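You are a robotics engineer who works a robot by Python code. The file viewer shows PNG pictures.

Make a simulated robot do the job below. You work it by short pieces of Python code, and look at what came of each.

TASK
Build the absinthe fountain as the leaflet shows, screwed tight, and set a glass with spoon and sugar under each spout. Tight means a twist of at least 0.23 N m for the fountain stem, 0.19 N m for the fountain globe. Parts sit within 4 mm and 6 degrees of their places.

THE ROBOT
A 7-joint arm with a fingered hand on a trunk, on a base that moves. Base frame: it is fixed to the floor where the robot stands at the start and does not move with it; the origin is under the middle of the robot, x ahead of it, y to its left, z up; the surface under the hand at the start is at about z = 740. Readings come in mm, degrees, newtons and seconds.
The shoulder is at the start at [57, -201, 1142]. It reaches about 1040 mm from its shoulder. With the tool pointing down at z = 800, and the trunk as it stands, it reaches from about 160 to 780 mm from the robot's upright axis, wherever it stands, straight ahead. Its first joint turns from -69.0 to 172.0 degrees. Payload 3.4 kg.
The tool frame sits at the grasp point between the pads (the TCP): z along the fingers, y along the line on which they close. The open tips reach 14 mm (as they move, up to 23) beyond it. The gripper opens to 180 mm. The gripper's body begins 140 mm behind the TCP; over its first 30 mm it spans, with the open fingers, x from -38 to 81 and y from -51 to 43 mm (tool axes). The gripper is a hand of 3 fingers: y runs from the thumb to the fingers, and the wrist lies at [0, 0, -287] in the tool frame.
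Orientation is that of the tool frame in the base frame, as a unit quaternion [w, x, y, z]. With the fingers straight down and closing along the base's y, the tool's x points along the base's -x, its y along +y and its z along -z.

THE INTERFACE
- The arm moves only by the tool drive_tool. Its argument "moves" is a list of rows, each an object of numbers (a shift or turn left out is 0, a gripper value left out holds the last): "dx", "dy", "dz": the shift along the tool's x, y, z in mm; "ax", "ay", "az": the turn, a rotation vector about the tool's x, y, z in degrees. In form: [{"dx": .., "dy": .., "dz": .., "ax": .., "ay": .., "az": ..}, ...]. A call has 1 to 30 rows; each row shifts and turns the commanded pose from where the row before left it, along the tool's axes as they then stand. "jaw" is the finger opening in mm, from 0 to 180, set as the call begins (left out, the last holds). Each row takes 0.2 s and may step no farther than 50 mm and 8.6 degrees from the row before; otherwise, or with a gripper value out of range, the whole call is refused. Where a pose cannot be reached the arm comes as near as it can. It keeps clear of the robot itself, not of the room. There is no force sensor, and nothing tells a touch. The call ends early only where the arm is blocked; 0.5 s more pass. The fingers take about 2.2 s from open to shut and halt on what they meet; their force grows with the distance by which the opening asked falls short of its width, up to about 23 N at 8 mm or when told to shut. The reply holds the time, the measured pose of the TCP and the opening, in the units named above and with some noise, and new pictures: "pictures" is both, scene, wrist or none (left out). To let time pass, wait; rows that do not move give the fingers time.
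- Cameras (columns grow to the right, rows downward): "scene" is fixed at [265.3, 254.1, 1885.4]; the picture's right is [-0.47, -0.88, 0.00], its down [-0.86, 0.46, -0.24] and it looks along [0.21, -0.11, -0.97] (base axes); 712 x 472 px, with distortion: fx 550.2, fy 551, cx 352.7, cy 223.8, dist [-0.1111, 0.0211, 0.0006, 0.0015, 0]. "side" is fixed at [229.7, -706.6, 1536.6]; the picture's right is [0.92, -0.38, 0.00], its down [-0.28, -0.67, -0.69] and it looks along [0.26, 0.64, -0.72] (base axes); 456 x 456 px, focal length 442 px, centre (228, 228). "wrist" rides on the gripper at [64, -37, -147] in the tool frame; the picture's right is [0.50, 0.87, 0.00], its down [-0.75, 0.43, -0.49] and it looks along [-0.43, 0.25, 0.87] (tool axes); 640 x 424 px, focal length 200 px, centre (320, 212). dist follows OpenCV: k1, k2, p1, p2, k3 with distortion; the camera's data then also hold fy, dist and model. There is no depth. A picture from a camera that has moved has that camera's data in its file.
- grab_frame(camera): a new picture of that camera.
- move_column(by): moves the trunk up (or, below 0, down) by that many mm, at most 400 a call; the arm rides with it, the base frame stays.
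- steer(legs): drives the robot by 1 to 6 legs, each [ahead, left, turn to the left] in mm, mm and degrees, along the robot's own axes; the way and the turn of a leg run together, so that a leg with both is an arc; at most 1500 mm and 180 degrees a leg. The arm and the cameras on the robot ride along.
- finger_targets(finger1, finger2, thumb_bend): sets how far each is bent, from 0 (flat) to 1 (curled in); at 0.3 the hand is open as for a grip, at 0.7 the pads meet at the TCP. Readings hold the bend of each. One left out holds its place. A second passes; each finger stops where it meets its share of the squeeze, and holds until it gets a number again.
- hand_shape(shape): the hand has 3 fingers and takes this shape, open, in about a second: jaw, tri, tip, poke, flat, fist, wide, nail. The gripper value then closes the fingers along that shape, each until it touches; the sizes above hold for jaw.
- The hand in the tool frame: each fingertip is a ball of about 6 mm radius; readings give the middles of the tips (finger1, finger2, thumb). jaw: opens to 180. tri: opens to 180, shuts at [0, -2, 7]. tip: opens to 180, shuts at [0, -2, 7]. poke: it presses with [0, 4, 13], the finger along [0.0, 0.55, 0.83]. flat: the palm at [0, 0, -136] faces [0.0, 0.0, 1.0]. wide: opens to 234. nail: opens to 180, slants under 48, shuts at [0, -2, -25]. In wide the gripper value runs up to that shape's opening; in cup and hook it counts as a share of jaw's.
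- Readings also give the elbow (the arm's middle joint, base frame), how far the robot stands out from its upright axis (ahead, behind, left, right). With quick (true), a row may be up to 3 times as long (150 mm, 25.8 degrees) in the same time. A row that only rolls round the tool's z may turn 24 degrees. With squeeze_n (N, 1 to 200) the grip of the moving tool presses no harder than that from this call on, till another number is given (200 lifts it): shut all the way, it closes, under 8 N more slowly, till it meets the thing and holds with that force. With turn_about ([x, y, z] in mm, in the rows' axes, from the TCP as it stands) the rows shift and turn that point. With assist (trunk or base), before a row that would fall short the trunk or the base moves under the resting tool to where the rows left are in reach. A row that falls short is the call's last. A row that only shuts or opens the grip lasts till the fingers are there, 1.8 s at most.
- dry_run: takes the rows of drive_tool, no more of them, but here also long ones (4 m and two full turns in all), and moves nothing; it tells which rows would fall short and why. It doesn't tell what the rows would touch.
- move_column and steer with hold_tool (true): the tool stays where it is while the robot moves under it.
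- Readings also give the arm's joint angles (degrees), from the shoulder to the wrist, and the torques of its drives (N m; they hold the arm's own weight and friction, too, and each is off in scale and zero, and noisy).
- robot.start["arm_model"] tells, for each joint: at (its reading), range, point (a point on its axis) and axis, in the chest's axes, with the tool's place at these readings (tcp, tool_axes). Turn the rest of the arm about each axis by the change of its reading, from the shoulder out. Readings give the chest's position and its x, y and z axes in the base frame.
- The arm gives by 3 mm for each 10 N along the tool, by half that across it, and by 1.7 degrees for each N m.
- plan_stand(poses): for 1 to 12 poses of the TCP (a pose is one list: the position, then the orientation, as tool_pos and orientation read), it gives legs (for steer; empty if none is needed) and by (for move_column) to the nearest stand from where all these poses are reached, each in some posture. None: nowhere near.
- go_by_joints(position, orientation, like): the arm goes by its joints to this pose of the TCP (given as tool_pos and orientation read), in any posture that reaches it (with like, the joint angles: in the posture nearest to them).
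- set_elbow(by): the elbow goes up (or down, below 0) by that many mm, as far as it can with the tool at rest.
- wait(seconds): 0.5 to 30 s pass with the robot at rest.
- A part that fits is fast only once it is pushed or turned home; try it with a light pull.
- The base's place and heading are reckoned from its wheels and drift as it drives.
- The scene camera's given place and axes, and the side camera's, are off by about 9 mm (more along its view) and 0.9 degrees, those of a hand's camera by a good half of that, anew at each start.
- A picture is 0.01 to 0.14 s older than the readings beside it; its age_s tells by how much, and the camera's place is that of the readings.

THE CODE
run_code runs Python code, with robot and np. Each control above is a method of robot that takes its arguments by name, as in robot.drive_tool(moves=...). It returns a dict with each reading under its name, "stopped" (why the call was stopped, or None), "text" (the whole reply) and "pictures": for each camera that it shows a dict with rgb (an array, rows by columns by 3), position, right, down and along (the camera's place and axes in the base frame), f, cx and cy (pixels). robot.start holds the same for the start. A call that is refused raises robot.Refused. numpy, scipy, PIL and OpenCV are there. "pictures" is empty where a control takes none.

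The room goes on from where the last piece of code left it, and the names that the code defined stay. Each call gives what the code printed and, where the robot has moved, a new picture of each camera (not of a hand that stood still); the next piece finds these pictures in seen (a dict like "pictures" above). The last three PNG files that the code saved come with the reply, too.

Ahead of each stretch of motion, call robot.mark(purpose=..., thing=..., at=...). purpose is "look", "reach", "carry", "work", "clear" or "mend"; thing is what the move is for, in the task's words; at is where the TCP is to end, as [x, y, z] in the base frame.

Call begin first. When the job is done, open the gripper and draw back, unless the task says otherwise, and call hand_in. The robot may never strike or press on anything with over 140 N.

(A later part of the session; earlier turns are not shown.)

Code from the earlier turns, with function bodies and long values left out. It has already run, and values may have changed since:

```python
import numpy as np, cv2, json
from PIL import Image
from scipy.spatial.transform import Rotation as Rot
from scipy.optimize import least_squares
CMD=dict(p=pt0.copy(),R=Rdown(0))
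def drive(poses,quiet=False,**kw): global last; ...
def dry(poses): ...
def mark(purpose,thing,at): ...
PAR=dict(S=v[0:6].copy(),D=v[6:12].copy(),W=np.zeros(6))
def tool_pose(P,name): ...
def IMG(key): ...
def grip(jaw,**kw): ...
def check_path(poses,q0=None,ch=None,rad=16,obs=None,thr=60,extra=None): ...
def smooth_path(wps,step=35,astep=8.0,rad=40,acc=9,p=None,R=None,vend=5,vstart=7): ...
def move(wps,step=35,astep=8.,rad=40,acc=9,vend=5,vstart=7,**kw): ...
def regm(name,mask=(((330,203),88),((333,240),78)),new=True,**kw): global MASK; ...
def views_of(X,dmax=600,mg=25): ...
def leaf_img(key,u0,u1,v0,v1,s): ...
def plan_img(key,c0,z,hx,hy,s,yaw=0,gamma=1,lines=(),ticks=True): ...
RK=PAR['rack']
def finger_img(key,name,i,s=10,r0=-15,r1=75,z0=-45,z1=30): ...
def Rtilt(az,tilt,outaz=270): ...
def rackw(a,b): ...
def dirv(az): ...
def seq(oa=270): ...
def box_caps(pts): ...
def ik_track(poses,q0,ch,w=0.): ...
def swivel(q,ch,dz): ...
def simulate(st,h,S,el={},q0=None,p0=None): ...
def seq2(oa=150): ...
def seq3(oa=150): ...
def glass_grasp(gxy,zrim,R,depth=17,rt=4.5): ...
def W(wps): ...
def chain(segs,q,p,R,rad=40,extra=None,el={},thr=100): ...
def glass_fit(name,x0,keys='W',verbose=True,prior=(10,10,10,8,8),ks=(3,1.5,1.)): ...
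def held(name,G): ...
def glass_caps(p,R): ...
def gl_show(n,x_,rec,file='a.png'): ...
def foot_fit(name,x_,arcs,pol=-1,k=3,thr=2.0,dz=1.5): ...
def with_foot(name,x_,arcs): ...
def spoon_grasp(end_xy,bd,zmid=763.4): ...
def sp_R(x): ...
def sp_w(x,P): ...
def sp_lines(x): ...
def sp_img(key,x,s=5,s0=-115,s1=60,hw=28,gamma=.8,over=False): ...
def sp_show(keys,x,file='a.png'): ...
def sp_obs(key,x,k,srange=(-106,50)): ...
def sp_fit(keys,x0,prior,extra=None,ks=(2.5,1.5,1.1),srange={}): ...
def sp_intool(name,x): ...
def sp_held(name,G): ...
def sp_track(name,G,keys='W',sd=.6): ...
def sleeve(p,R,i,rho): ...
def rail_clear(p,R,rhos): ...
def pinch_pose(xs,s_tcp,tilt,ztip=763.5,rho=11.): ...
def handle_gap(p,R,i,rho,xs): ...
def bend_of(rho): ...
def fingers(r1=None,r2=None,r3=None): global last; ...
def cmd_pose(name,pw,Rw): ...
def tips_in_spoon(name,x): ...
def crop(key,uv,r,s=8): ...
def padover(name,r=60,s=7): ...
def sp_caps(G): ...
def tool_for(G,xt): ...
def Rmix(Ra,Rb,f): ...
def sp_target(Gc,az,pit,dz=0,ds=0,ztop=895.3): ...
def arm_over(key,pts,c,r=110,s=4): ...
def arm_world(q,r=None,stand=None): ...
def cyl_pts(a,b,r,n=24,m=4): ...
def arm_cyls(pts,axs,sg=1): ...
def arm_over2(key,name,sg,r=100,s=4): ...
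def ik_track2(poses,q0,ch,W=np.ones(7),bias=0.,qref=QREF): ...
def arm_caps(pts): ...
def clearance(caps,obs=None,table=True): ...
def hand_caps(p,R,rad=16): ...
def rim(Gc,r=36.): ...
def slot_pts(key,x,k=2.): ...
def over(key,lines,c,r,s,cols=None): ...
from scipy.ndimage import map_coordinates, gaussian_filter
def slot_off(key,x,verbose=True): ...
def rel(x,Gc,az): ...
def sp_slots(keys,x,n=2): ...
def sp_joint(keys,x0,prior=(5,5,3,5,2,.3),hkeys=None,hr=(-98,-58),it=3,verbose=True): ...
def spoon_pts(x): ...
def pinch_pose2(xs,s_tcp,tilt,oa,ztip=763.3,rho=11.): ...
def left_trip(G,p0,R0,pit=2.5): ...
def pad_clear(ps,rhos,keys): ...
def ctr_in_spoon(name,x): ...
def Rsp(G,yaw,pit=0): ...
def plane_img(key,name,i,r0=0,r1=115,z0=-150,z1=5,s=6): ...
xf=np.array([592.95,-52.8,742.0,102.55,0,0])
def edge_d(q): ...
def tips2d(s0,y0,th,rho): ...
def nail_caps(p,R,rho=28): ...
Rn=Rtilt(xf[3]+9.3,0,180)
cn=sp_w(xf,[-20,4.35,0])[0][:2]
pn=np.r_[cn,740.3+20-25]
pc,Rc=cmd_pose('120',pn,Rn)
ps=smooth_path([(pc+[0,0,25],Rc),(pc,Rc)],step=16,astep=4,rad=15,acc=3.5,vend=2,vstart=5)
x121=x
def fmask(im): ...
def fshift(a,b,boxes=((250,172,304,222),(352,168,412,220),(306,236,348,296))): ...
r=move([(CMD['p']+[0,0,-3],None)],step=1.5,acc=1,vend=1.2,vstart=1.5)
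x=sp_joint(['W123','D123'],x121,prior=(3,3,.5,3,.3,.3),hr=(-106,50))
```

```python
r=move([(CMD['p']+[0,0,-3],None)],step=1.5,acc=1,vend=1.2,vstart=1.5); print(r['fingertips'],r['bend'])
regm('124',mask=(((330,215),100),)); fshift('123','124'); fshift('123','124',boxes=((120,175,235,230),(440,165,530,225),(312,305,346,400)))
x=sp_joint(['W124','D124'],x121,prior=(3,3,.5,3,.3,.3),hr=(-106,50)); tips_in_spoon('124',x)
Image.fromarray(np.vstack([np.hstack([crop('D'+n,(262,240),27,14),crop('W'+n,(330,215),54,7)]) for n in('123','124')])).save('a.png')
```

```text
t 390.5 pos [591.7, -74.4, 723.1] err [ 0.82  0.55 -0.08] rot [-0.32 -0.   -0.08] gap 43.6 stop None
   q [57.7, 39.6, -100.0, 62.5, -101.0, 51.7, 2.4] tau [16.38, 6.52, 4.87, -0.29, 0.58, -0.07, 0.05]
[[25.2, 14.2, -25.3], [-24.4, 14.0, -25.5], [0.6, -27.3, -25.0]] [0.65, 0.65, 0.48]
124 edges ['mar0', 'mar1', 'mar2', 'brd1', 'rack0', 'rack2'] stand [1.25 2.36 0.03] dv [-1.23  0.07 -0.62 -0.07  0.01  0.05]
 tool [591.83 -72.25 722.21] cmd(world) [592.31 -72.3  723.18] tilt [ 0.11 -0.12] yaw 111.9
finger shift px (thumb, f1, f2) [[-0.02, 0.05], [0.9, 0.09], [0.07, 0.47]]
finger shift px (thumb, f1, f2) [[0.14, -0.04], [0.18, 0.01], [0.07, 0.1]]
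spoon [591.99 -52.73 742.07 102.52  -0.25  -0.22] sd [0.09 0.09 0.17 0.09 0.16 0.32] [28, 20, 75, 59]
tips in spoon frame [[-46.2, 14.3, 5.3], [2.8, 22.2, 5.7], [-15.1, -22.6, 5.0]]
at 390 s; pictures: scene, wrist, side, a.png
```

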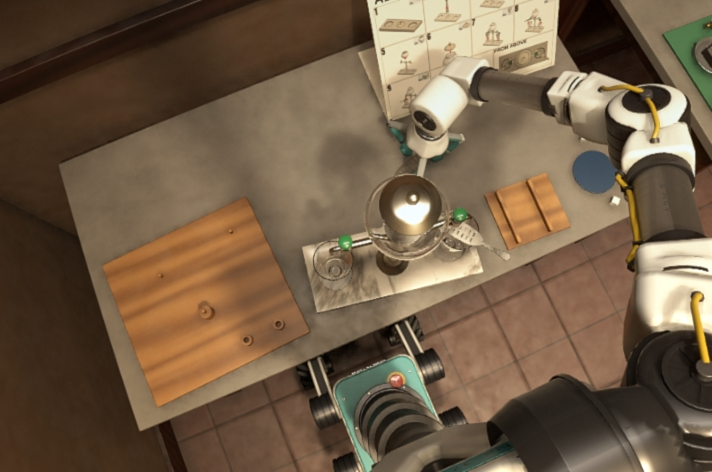

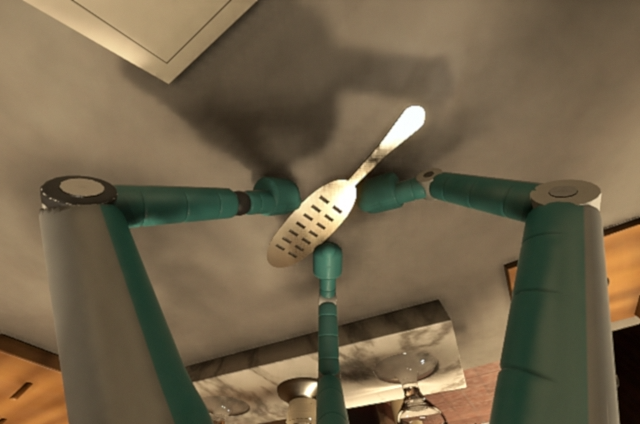

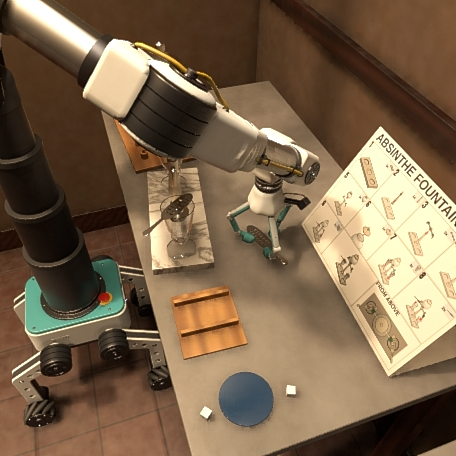

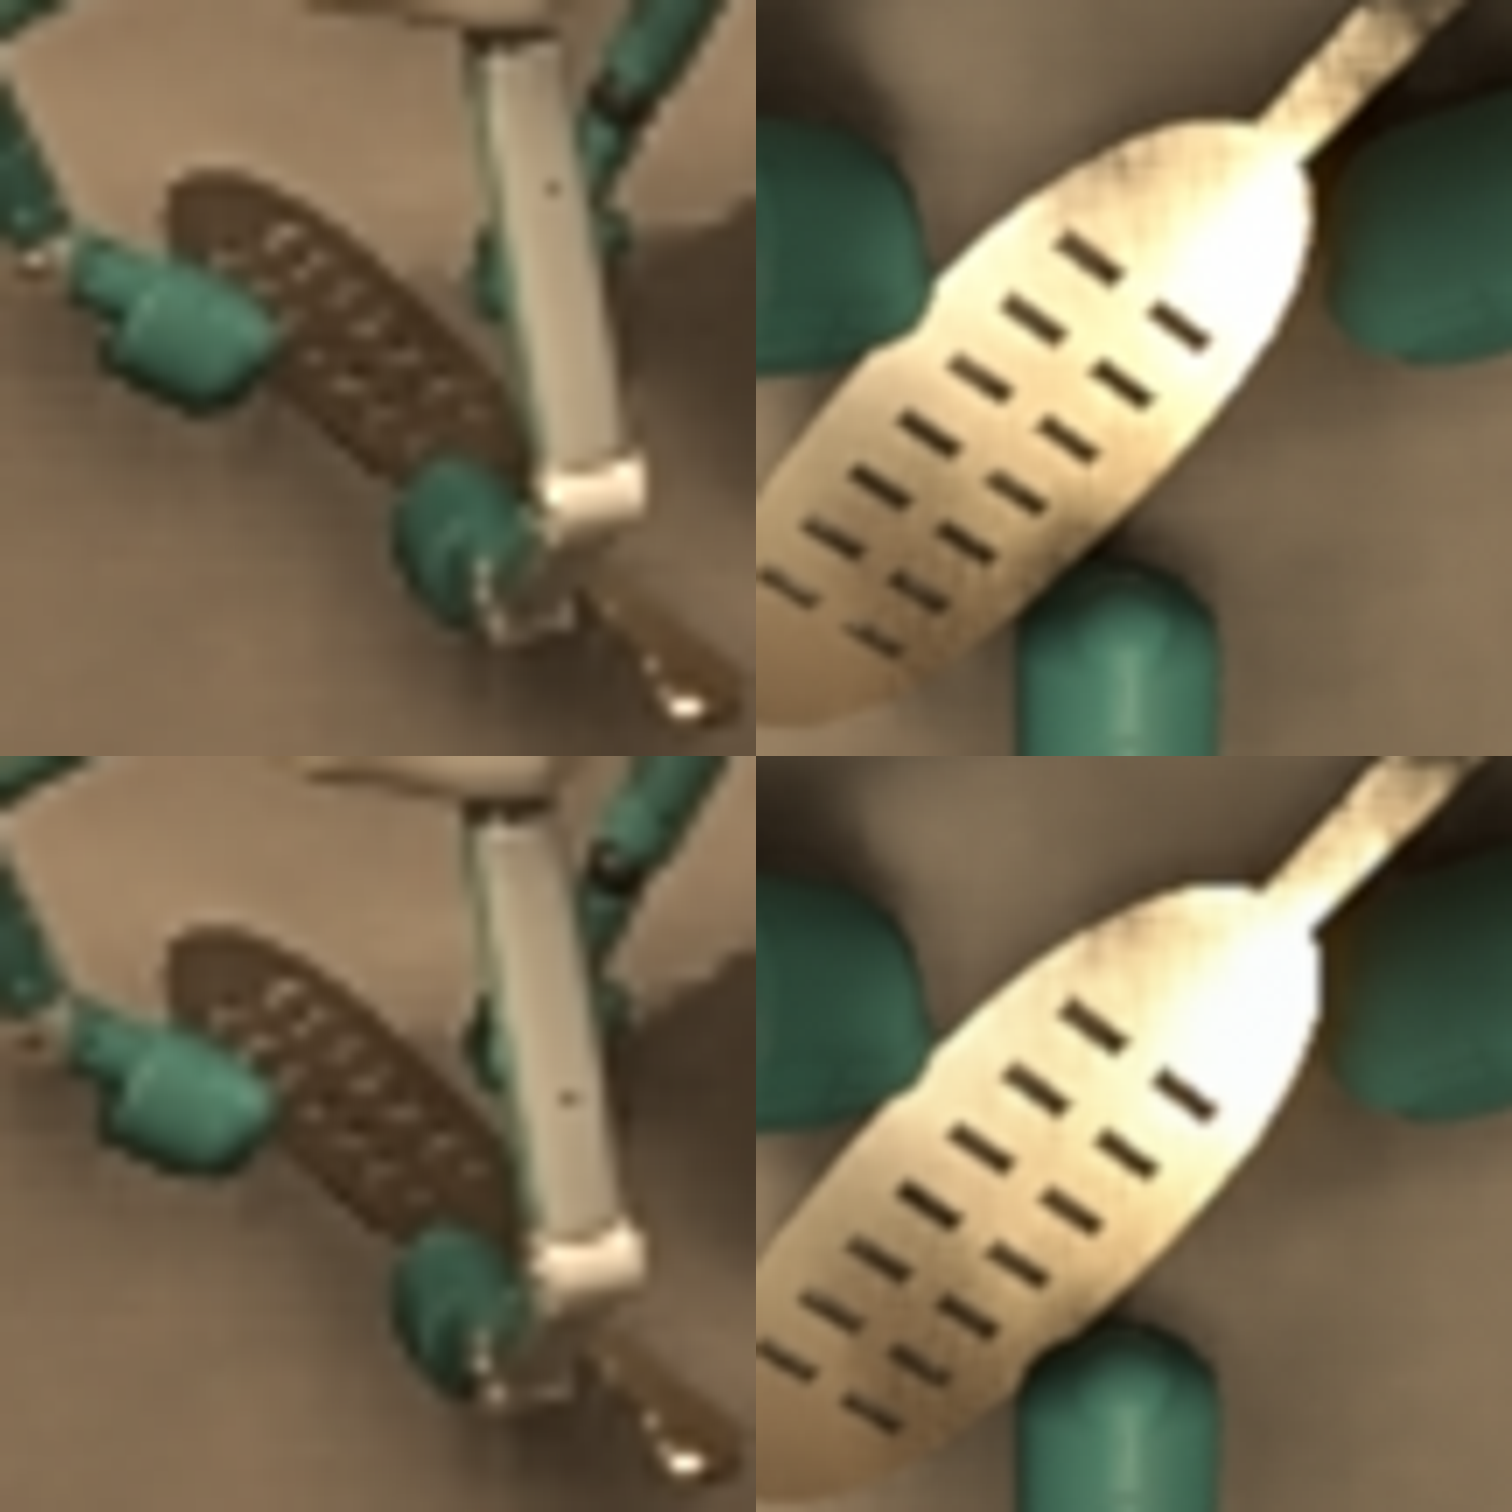

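```python
r=move([(CMD['p']+[0,0,-2.5],None)],step=1.3,acc=1,vend=1.2,vstart=1.3); print(r['fingertips'],r['bend'])
regm('125',mask=(((330,215),100),)); fshift('124','125'); fshift('124','125',boxes=((120,175,235,230),(440,165,530,225),(312,305,346,400)))
x=sp_joint(['W125','D125'],x121,prior=(3,3,.5,3,.3,.3),hr=(-106,50)); tips_in_spoon('125',x)
Image.fromarray(np.vstack([np.hstack([crop('D'+n,(262,240),27,14),crop('W'+n,(330,215),54,7)]) for n in('124','125')])).save('a.png')
```

```text
t 391.4 pos [592.4, -75.1, 721.5] err [ 1.52 -0.15  0.82] rot [-0.35 -0.26 -0.24] gap 43.6 stop None
   q [57.5, 39.4, -100.0, 62.1, -100.9, 51.4, 2.1] tau [14.76, 5.89, 4.59, -0.81, 0.3, 0.22, -0.03]
[[25.2, 14.2, -25.3], [-24.4, 14.0, -25.5], [0.6, -27.3, -25.0]] [0.65, 0.65, 0.48]
125 edges ['mar0', 'mar1', 'mar2', 'brd1', 'rack0', 'rack2', 'tab0'] stand [1.21 2.36 0.04] dv [-1.75  0.42 -0.95 -0.04  0.06  0.07]
 tool [592.26 -72.33 720.74] cmd(world) [592.28 -72.28 720.68] tilt [0.19 0.  ] yaw 111.8
finger shift px (thumb, f1, f2) [[0.58, 0.64], [0.74, 0.06], [0.02, 0.33]]
finger shift px (thumb, f1, f2) [[-0.15, 0.34], [0.03, 0.02], [-0.02, 0.08]]
spoon [591.95 -53.15 742.28 102.56  -0.43  -0.29] sd [0.1  0.1  0.18 0.1  0.18 0.36] [28, 22, 72, 57]
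tips in spoon frame [[-46.0, 13.9, 3.5], [3.0, 21.7, 4.0], [-15.0, -23.1, 3.3]]
at 391 s; pictures: scene, wrist, side, a.png
```

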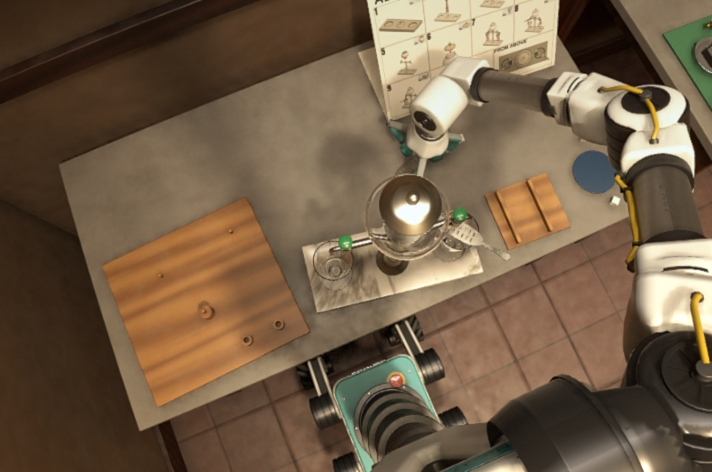

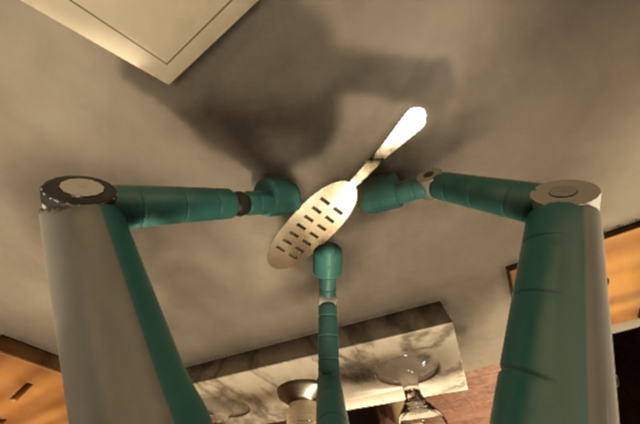

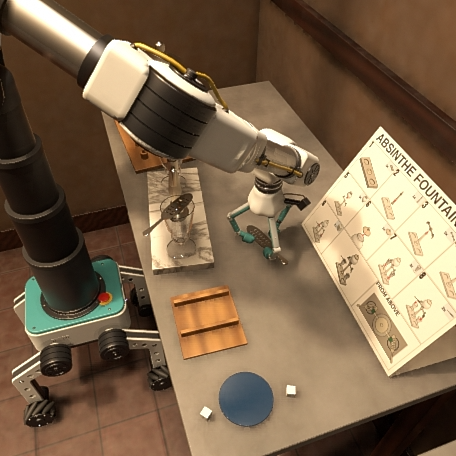

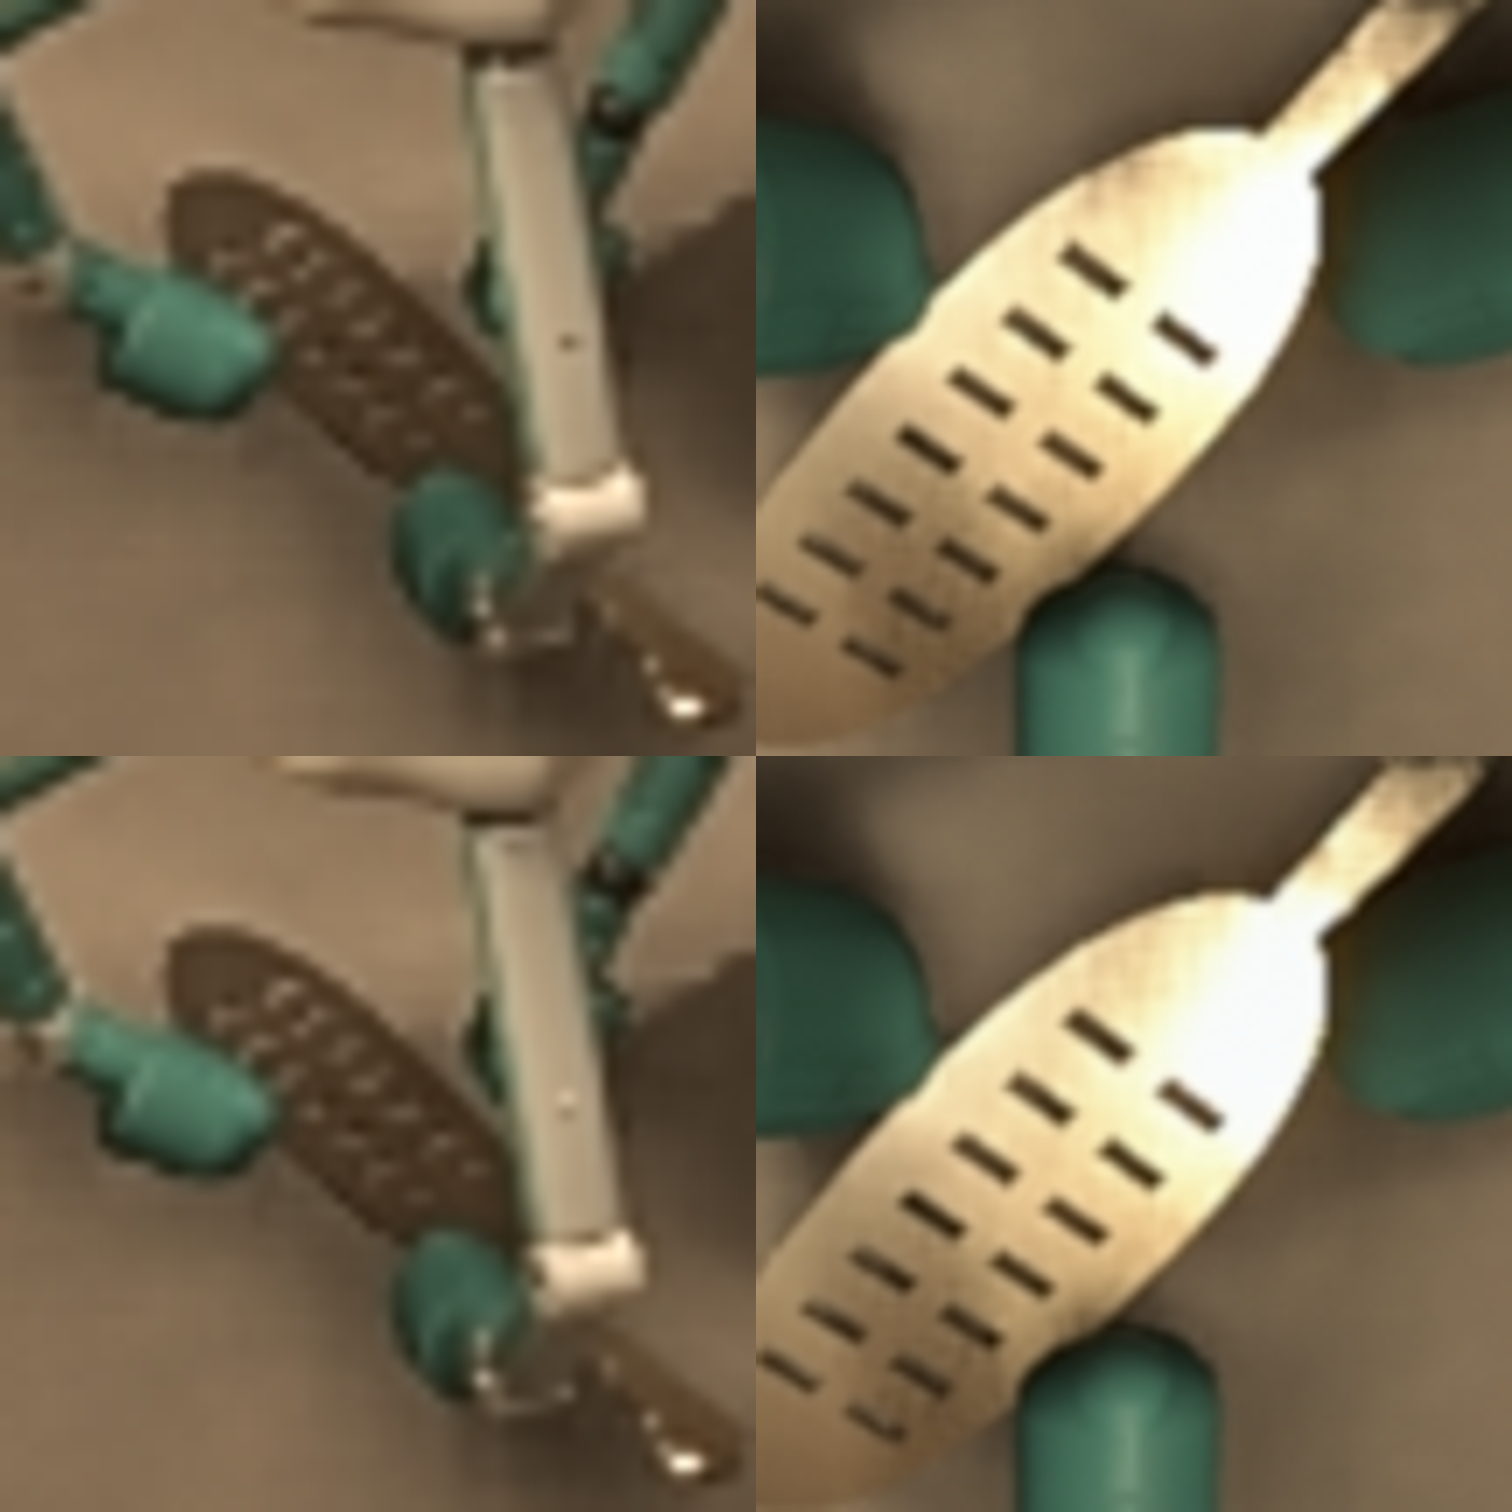

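```python
Rn2=CMD['R']@Rot.from_euler('x',1.1,degrees=True).as_matrix()
r=drive([(CMD['p']+np.array([0,0,-.9])+CMD['R']@np.array([0,-.4,0]),Rn2)]); print(r['fingertips'],r['bend'])
regm('126',mask=(((330,215),100),)); fshift('124','126'); fshift('124','126',boxes=((120,175,235,230),(440,165,530,225),(312,305,346,400)))
x=sp_joint(['W126','D126'],x121,prior=(3,3,.5,3,.3,.3),hr=(-106,50)); tips_in_spoon('126',x); x126=x
```

```text
t 392.0 pos [592.8, -74.8, 721.1] err [1.55 0.   1.32] rot [ 0.25 -0.19 -0.24] gap 44.0 stop None
   q [57.1, 40.1, -99.6, 62.6, -100.9, 50.1, 1.8] tau [14.44, 5.87, 5.43, -0.74, 0.25, -0.07, 0.16]
[[24.2, 13.3, -23.8], [-24.4, 14.0, -25.5], [0.6, -27.3, -25.0]] [0.65, 0.65, 0.48]
126 edges ['mar0', 'mar1', 'mar2', 'brd1', 'rack0', 'rack2'] stand [1.17 2.35 0.04] dv [-0.82  0.46 -1.1  -0.01  0.04  0.08]
 tool [593.32 -71.9  720.62] cmd(world) [592.63 -72.11 719.78] tilt [1.19 0.66] yaw 111.9
finger shift px (thumb, f1, f2) [[0.61, 0.66], [0.79, 0.46], [-0.02, 0.52]]
finger shift px (thumb, f1, f2) [[0.27, 0.46], [0.32, -0.07], [-0.07, 0.34]]
spoon [592.21 -52.71 741.97 102.45  -0.19  -0.18] sd [0.08 0.09 0.16 0.09 0.16 0.3 ] [28, 22, 77, 59]
tips in spoon frame [[-45.2, 12.7, 1.9], [2.6, 21.4, 4.0], [-15.3, -23.4, 4.2]]
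at 392 s; pictures: scene, wrist, side
```

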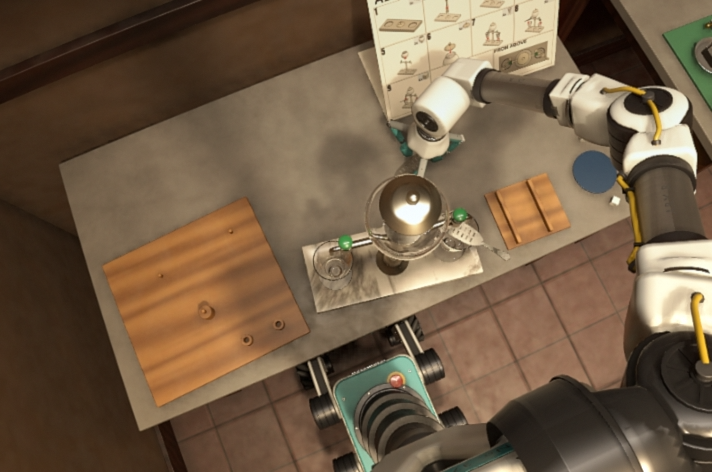

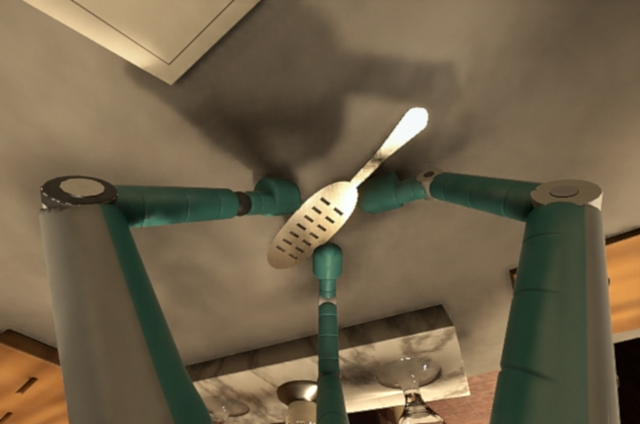

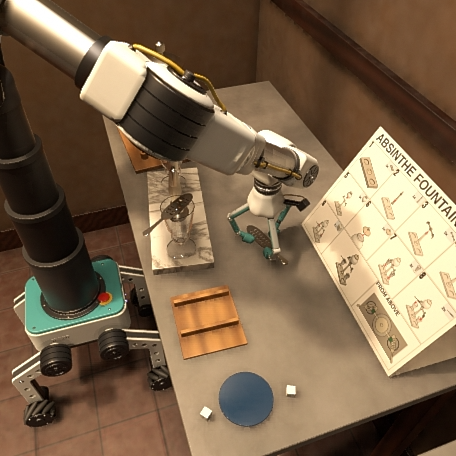

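```python
mark('mend','spoon',tool_pose(PAR,'126')[0])
r=grip(0,squeeze_n=5)
regm('127',mask=(((330,215),100),))
Image.fromarray(np.vstack([np.hstack([crop('D'+n,(262,240),36,10),crop('W'+n,(340,195),90,4)]) for n in('126','127')])).save('a.png')
x=sp_joint(['W127','D127'],x126,prior=(4,4,4,6,3,3),hr=(-106,50),it=4); tips_in_spoon('127',x); x127=x
```

```text
t 392.8 pos [592.5, -73.9, 721.0] err [1.25 0.9  1.22] rot [ 0.31 -0.1  -0.24] gap 35.6 stop None
   q [57.1, 40.1, -99.6, 62.6, -100.8, 50.0, 1.7] tau [14.75, 5.33, 4.97, -0.62, 0.39, 0.03, -0.1]
   [[20.4, 11.4, -25.7], [-19.8, 12.1, -25.3], [0.2, -23.4, -26.2]] [0.67, 0.68, 0.48]
127 edges ['mar0', 'mar1', 'mar2', 'brd1', 'rack0', 'rack2', 'tab0'] stand [1.14 2.35 0.04] dv [-0.58  0.25 -1.15  0.04  0.02  0.09]
 tool [593.66 -71.61 720.42] cmd(world) [592.61 -72.1  719.78] tilt [1.25 0.78] yaw 111.9
spoon [594.73 -51.34 742.14 102.22  -0.23   0.17] sd [0.1  0.11 0.19 0.09 0.2  0.7 ] [24, 22, 62, 52]
tips in spoon frame [[-41.9, 13.8, 3.4], [-2.3, 21.2, 3.3], [-16.1, -17.1, 5.0]]
at 393 s; pictures: scene, wrist, side, a.png
```

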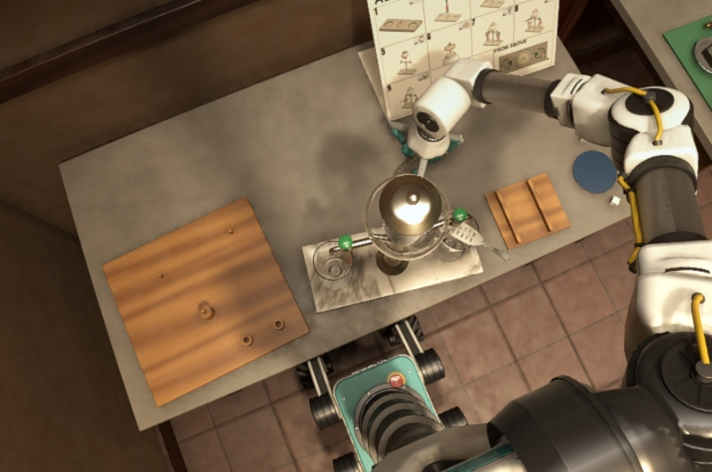

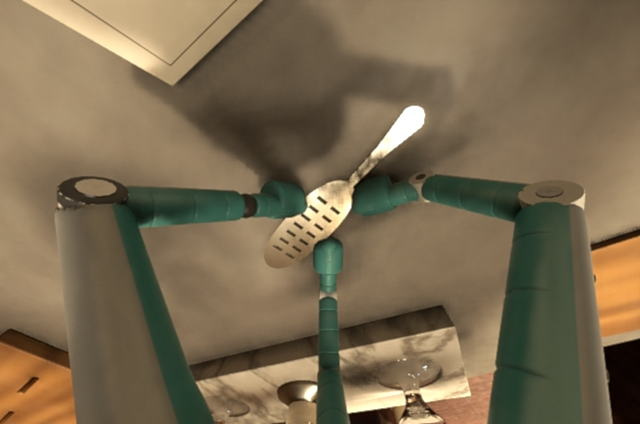

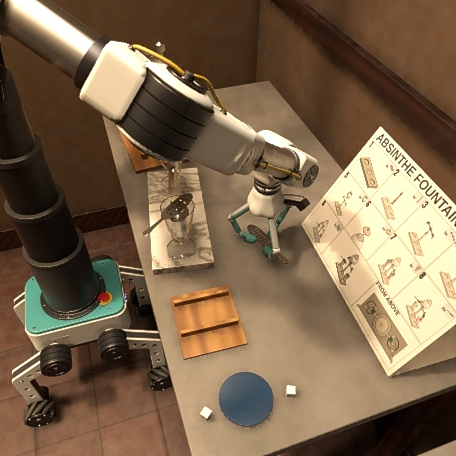

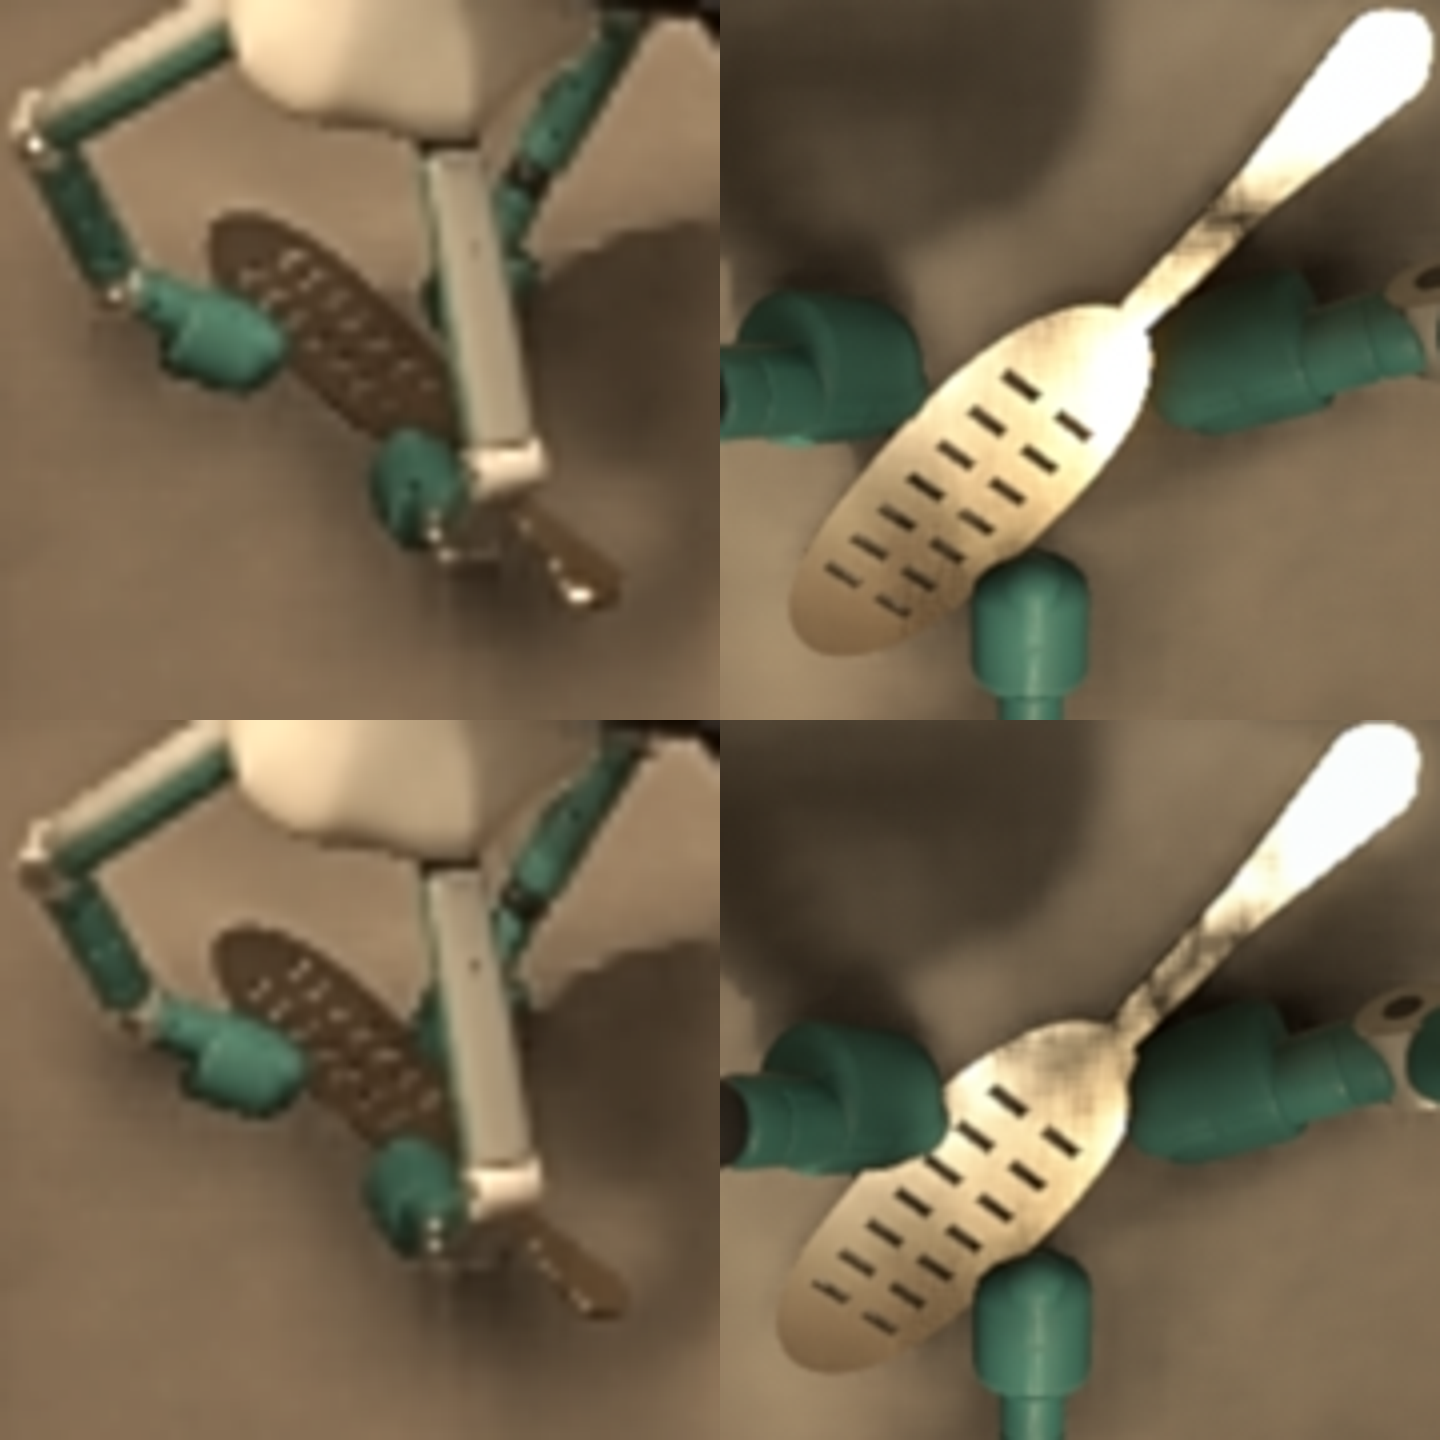

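```python
mark('mend','spoon',tool_pose(PAR,'127')[0]+[0,0,16])
r=drive([(CMD['p']+[0,0,z],CMD['R']) for z in(3,9,16)]); print(r['fingertips'],r['bend'])
regm('128',mask=(((330,215),100),))
Image.fromarray(np.vstack([np.hstack([crop('D'+n,(262,240),36,10),crop('W'+n,(340,195),90,4)]) for n in('127','128')])).save('a.png')
```

```text
t 393.9 pos [591.6, -74.5, 735.7] err [ 0.35  0.3  -0.08] rot [ 0.06 -0.07 -0.24] gap 34.2 stop None
   q [58.4, 41.6, -99.7, 65.7, -101.6, 51.4, 3.4] tau [17.87, 6.68, 6.29, 0.3, 0.68, 0.13, 0.18]
[[19.4, 11.5, -24.5], [-17.8, 10.7, -25.7], [-0.1, -23.6, -25.4]] [0.68, 0.69, 0.48]
128 edges ['mar0', 'mar1', 'mar2', 'brd1', 'rack0', 'rack2', 'tab0'] stand [1.11 2.33 0.04] dv [-0.56  0.04 -1.16 -0.02  0.05  0.11]
 tool [591.71 -72.57 734.63] cmd(world) [592.59 -72.09 735.78] tilt [1.15 0.68] yaw 112.0
at 394 s; pictures: scene, wrist, side, a.png
```

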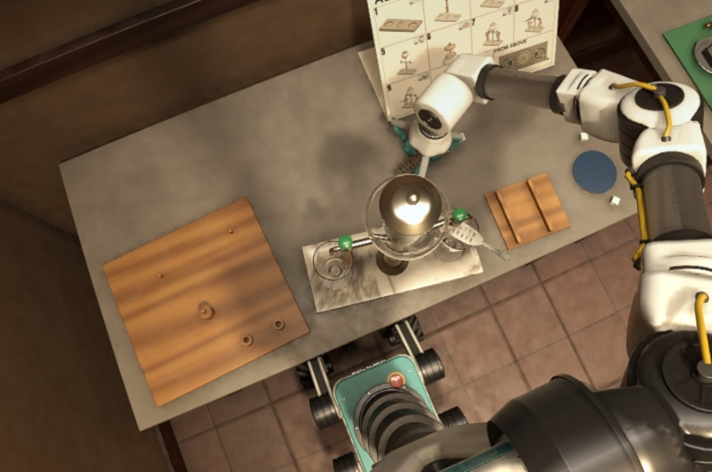

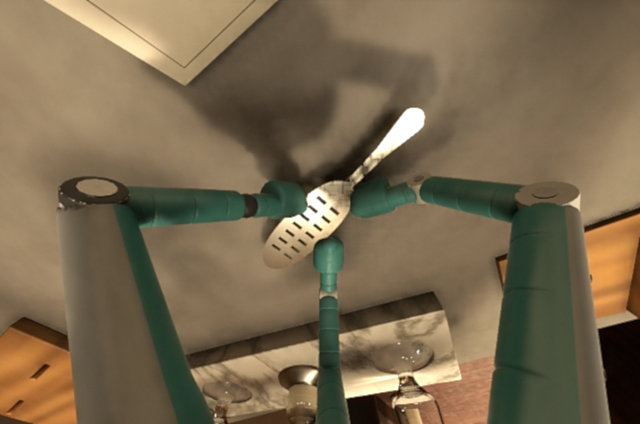

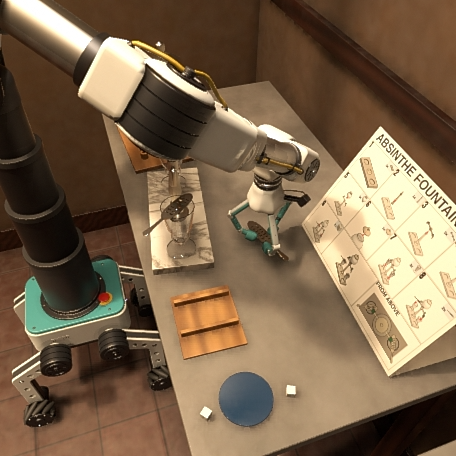

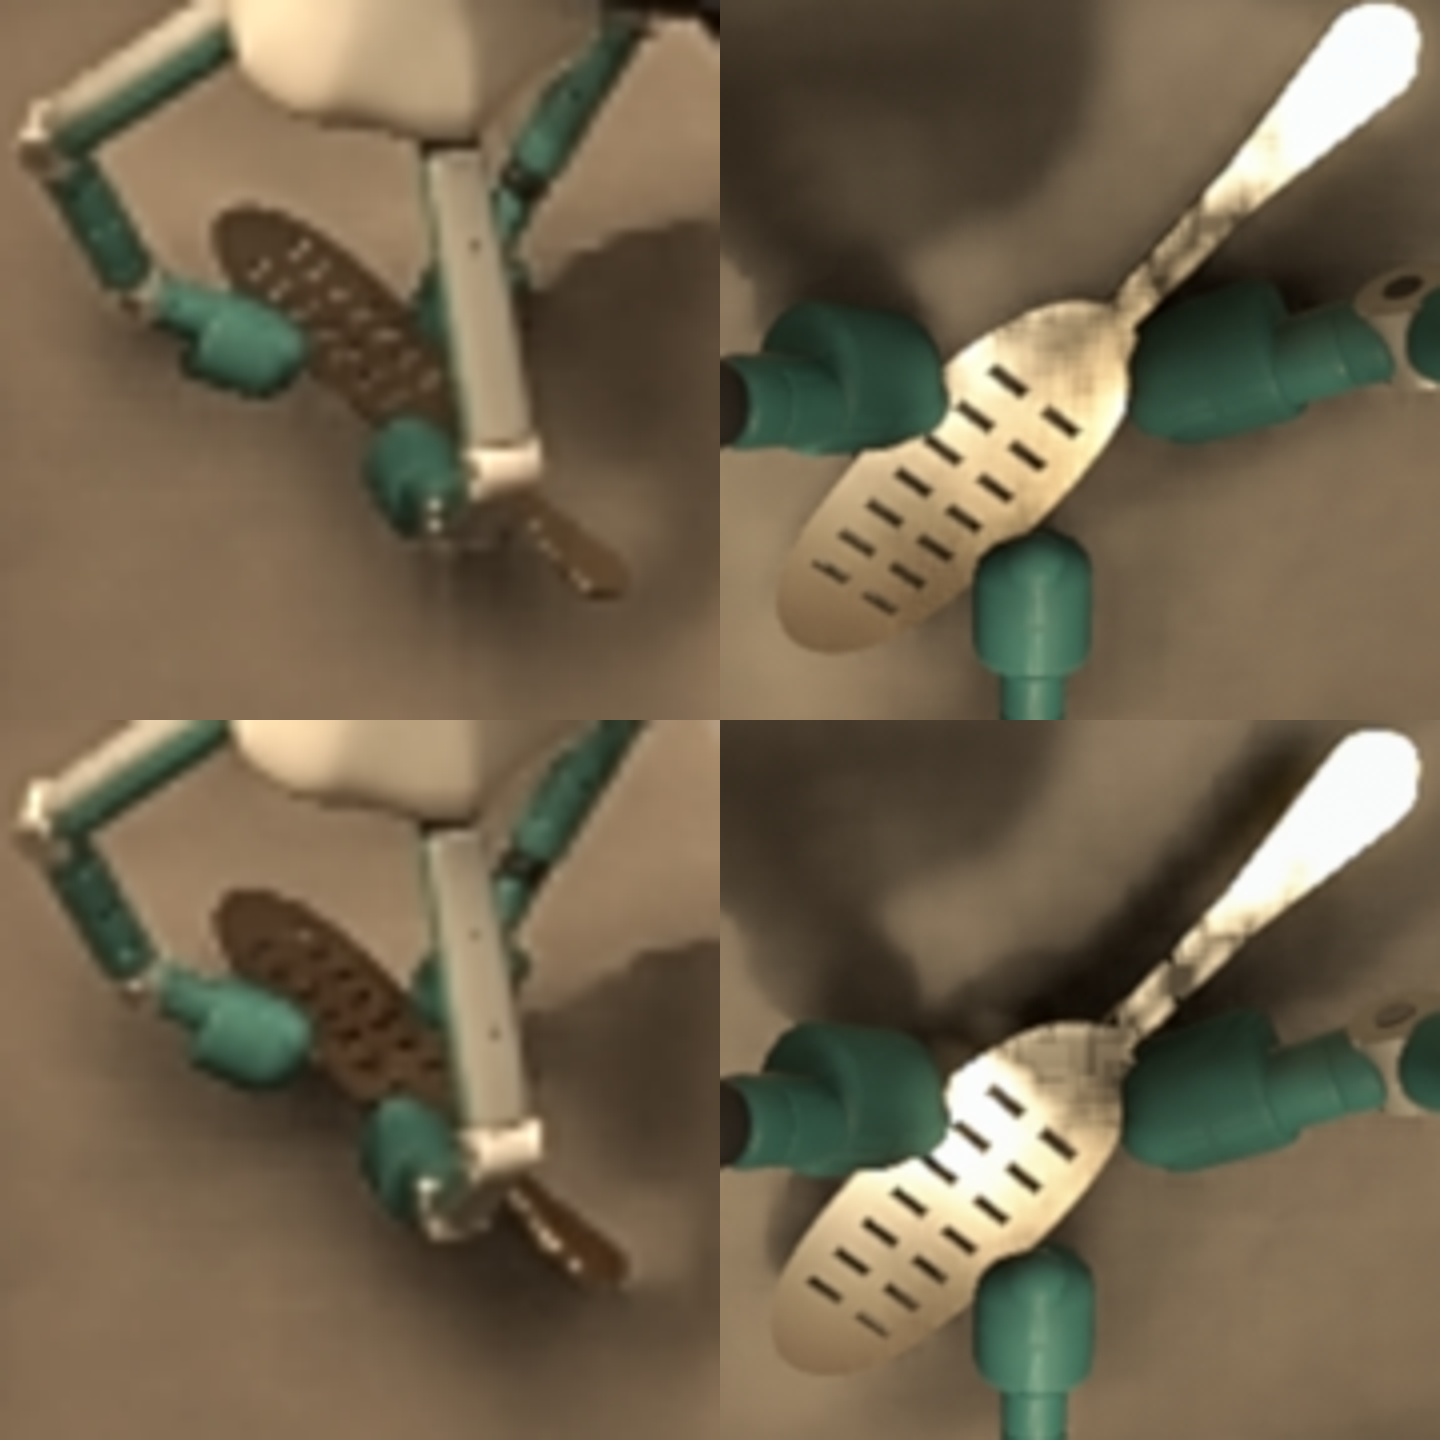

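```python
G3=sp_intool('127',x127); xh=sp_held('128',G3)
x=sp_joint(['W128','D128'],xh,prior=(4,4,4,4,3,3),hr=(-106,50),it=4); tips_in_spoon('128',x); print(xh); G3=sp_intool('128',x)
c=np.ravel(rackw(20,18))[:2]; yawR=RK[2]+90
xt=np.r_[c,764.3+1.0,yawR,0,0]; pT,RT=tool_for(G3,xt); p8,R8=tool_pose(PAR,'128'); print(xt,pT)
w=[(p8+[-4,-25,30],Rmix(R8,RT,.1)),(np.r_[555,-185,770],Rmix(R8,RT,.55)),(np.r_[pT[0]+25,pT[1],768],RT),(pT+[0,0,14],RT)]
ps=smooth_path(W(w),step=20,astep=4,rad=22,acc=3.5,vend=3,vstart=4)
def both(G): return lambda p,R: nail_caps(p,R,23)+sp_caps(G)(p,R)
_hc=hand_caps
def palm_caps(p,R,rad=0): return _hc(p,R,16)[-3:]
hand_caps=palm_caps
tr=check_path(ps,extra=both(G3),thr=80); hand_caps=_hc; d=dry(ps)
```

```text
spoon [593.35 -51.56 756.36 101.26   0.38   3.26] sd [0.09 0.11 0.19 0.1  0.2  0.72] [24, 14, 64, 53]
tips in spoon frame [[-41.6, 14.1, 1.9], [-4.9, 20.3, 2.7], [-16.0, -16.6, 5.3]]
[592.83 -52.26 756.32 102.23  -0.31   0.3 ]
[ 411.16 -210.14  765.3    82.66    0.      0.  ] [ 404.11 -229.83  743.42]
n 20 max ik err 0.0 end q [  53.   73. -104.   90. -108.   37.   19.] elbow [ 181. -339. 1319.] min elbow z 1245
{'leaf': (59, 'fing', 0), 'marble': (59, 'spoon', 13), 'rack': (6, 'pad', 19), 'gR': (71, 'fing', 12), 'table': (14, 'pad', 0)}
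every row is in reach
fingertips at the last pose, as now bent (base frame): [[390.0, -252.0, 782.0], [389.0, -215.0, 783.0], [425.0, -231.0, 785.0]]
at 394 s; pictures: scene, wrist, side
```

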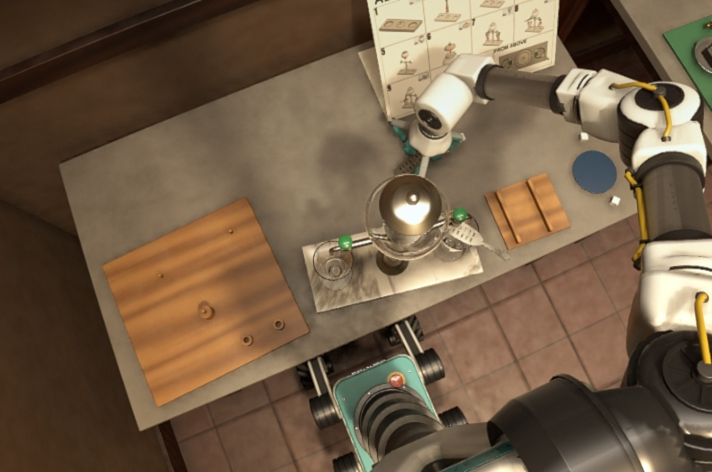

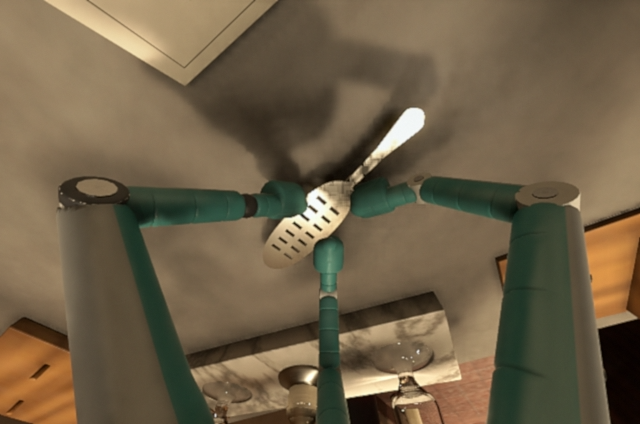

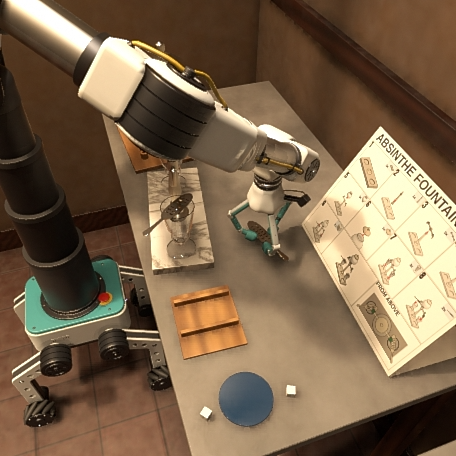

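```python
mark('mend','spoon',pT)
r=drive(ps); print(r['fingertips'],r['bend'])
regm('129',mask=(((330,215),100),))
xh=sp_held('129',G3); x=sp_joint(['W129','S129'],xh,prior=(4,4,4,4,3,3),hr=(-106,50),it=4); tips_in_spoon('129',x); print(xh); x129=x
Image.fromarray(np.vstack([over('W129',sp_lines(x),(340,195),100,4),over('S129',sp_lines(x),(530,205),50,8)])).save('a.png')
```

```text
t 398.7 pos [403.1, -233.5, 757.3] err [ 0.46 -1.1  -0.12] rot [-0.08  0.02  0.02] gap 33.4 stop None
   q [52.7, 73.4, -103.5, 90.6, -110.0, 37.6, 20.7] tau [9.74, 12.28, 4.69, -0.27, 0.47, 0.04, 0.1]
[[18.6, 11.3, -24.6], [-18.0, 11.6, -25.7], [-0.1, -23.6, -25.4]] [0.68, 0.69, 0.48]
129 edges ['mar0', 'mar1', 'mar2', 'brd1', 'rack0', 'rack1', 'rack2', 'tab0'] stand [1.09 2.33 0.05] dv [-0.34  0.04  0.39 -0.08 -0.06  0.06]
 tool [ 404.15 -231.22  757.48] cmd(world) [ 404.11 -229.83  757.42] tilt [ 4.34 -0.63] yaw 93.3
spoon [ 411.33 -211.4   778.32   83.13   -0.23   -0.45] sd [0.07 0.09 0.18 0.11 0.28 0.91] [20, 22, 58, 50]
tips in spoon frame [[-40.8, 14.4, 3.1], [-4.8, 21.3, 3.8], [-16.2, -16.5, 6.1]]
[ 411.25 -211.49  779.31   82.65   -0.13    0.14]
at 399 s; pictures: scene, wrist, side, a.png
```

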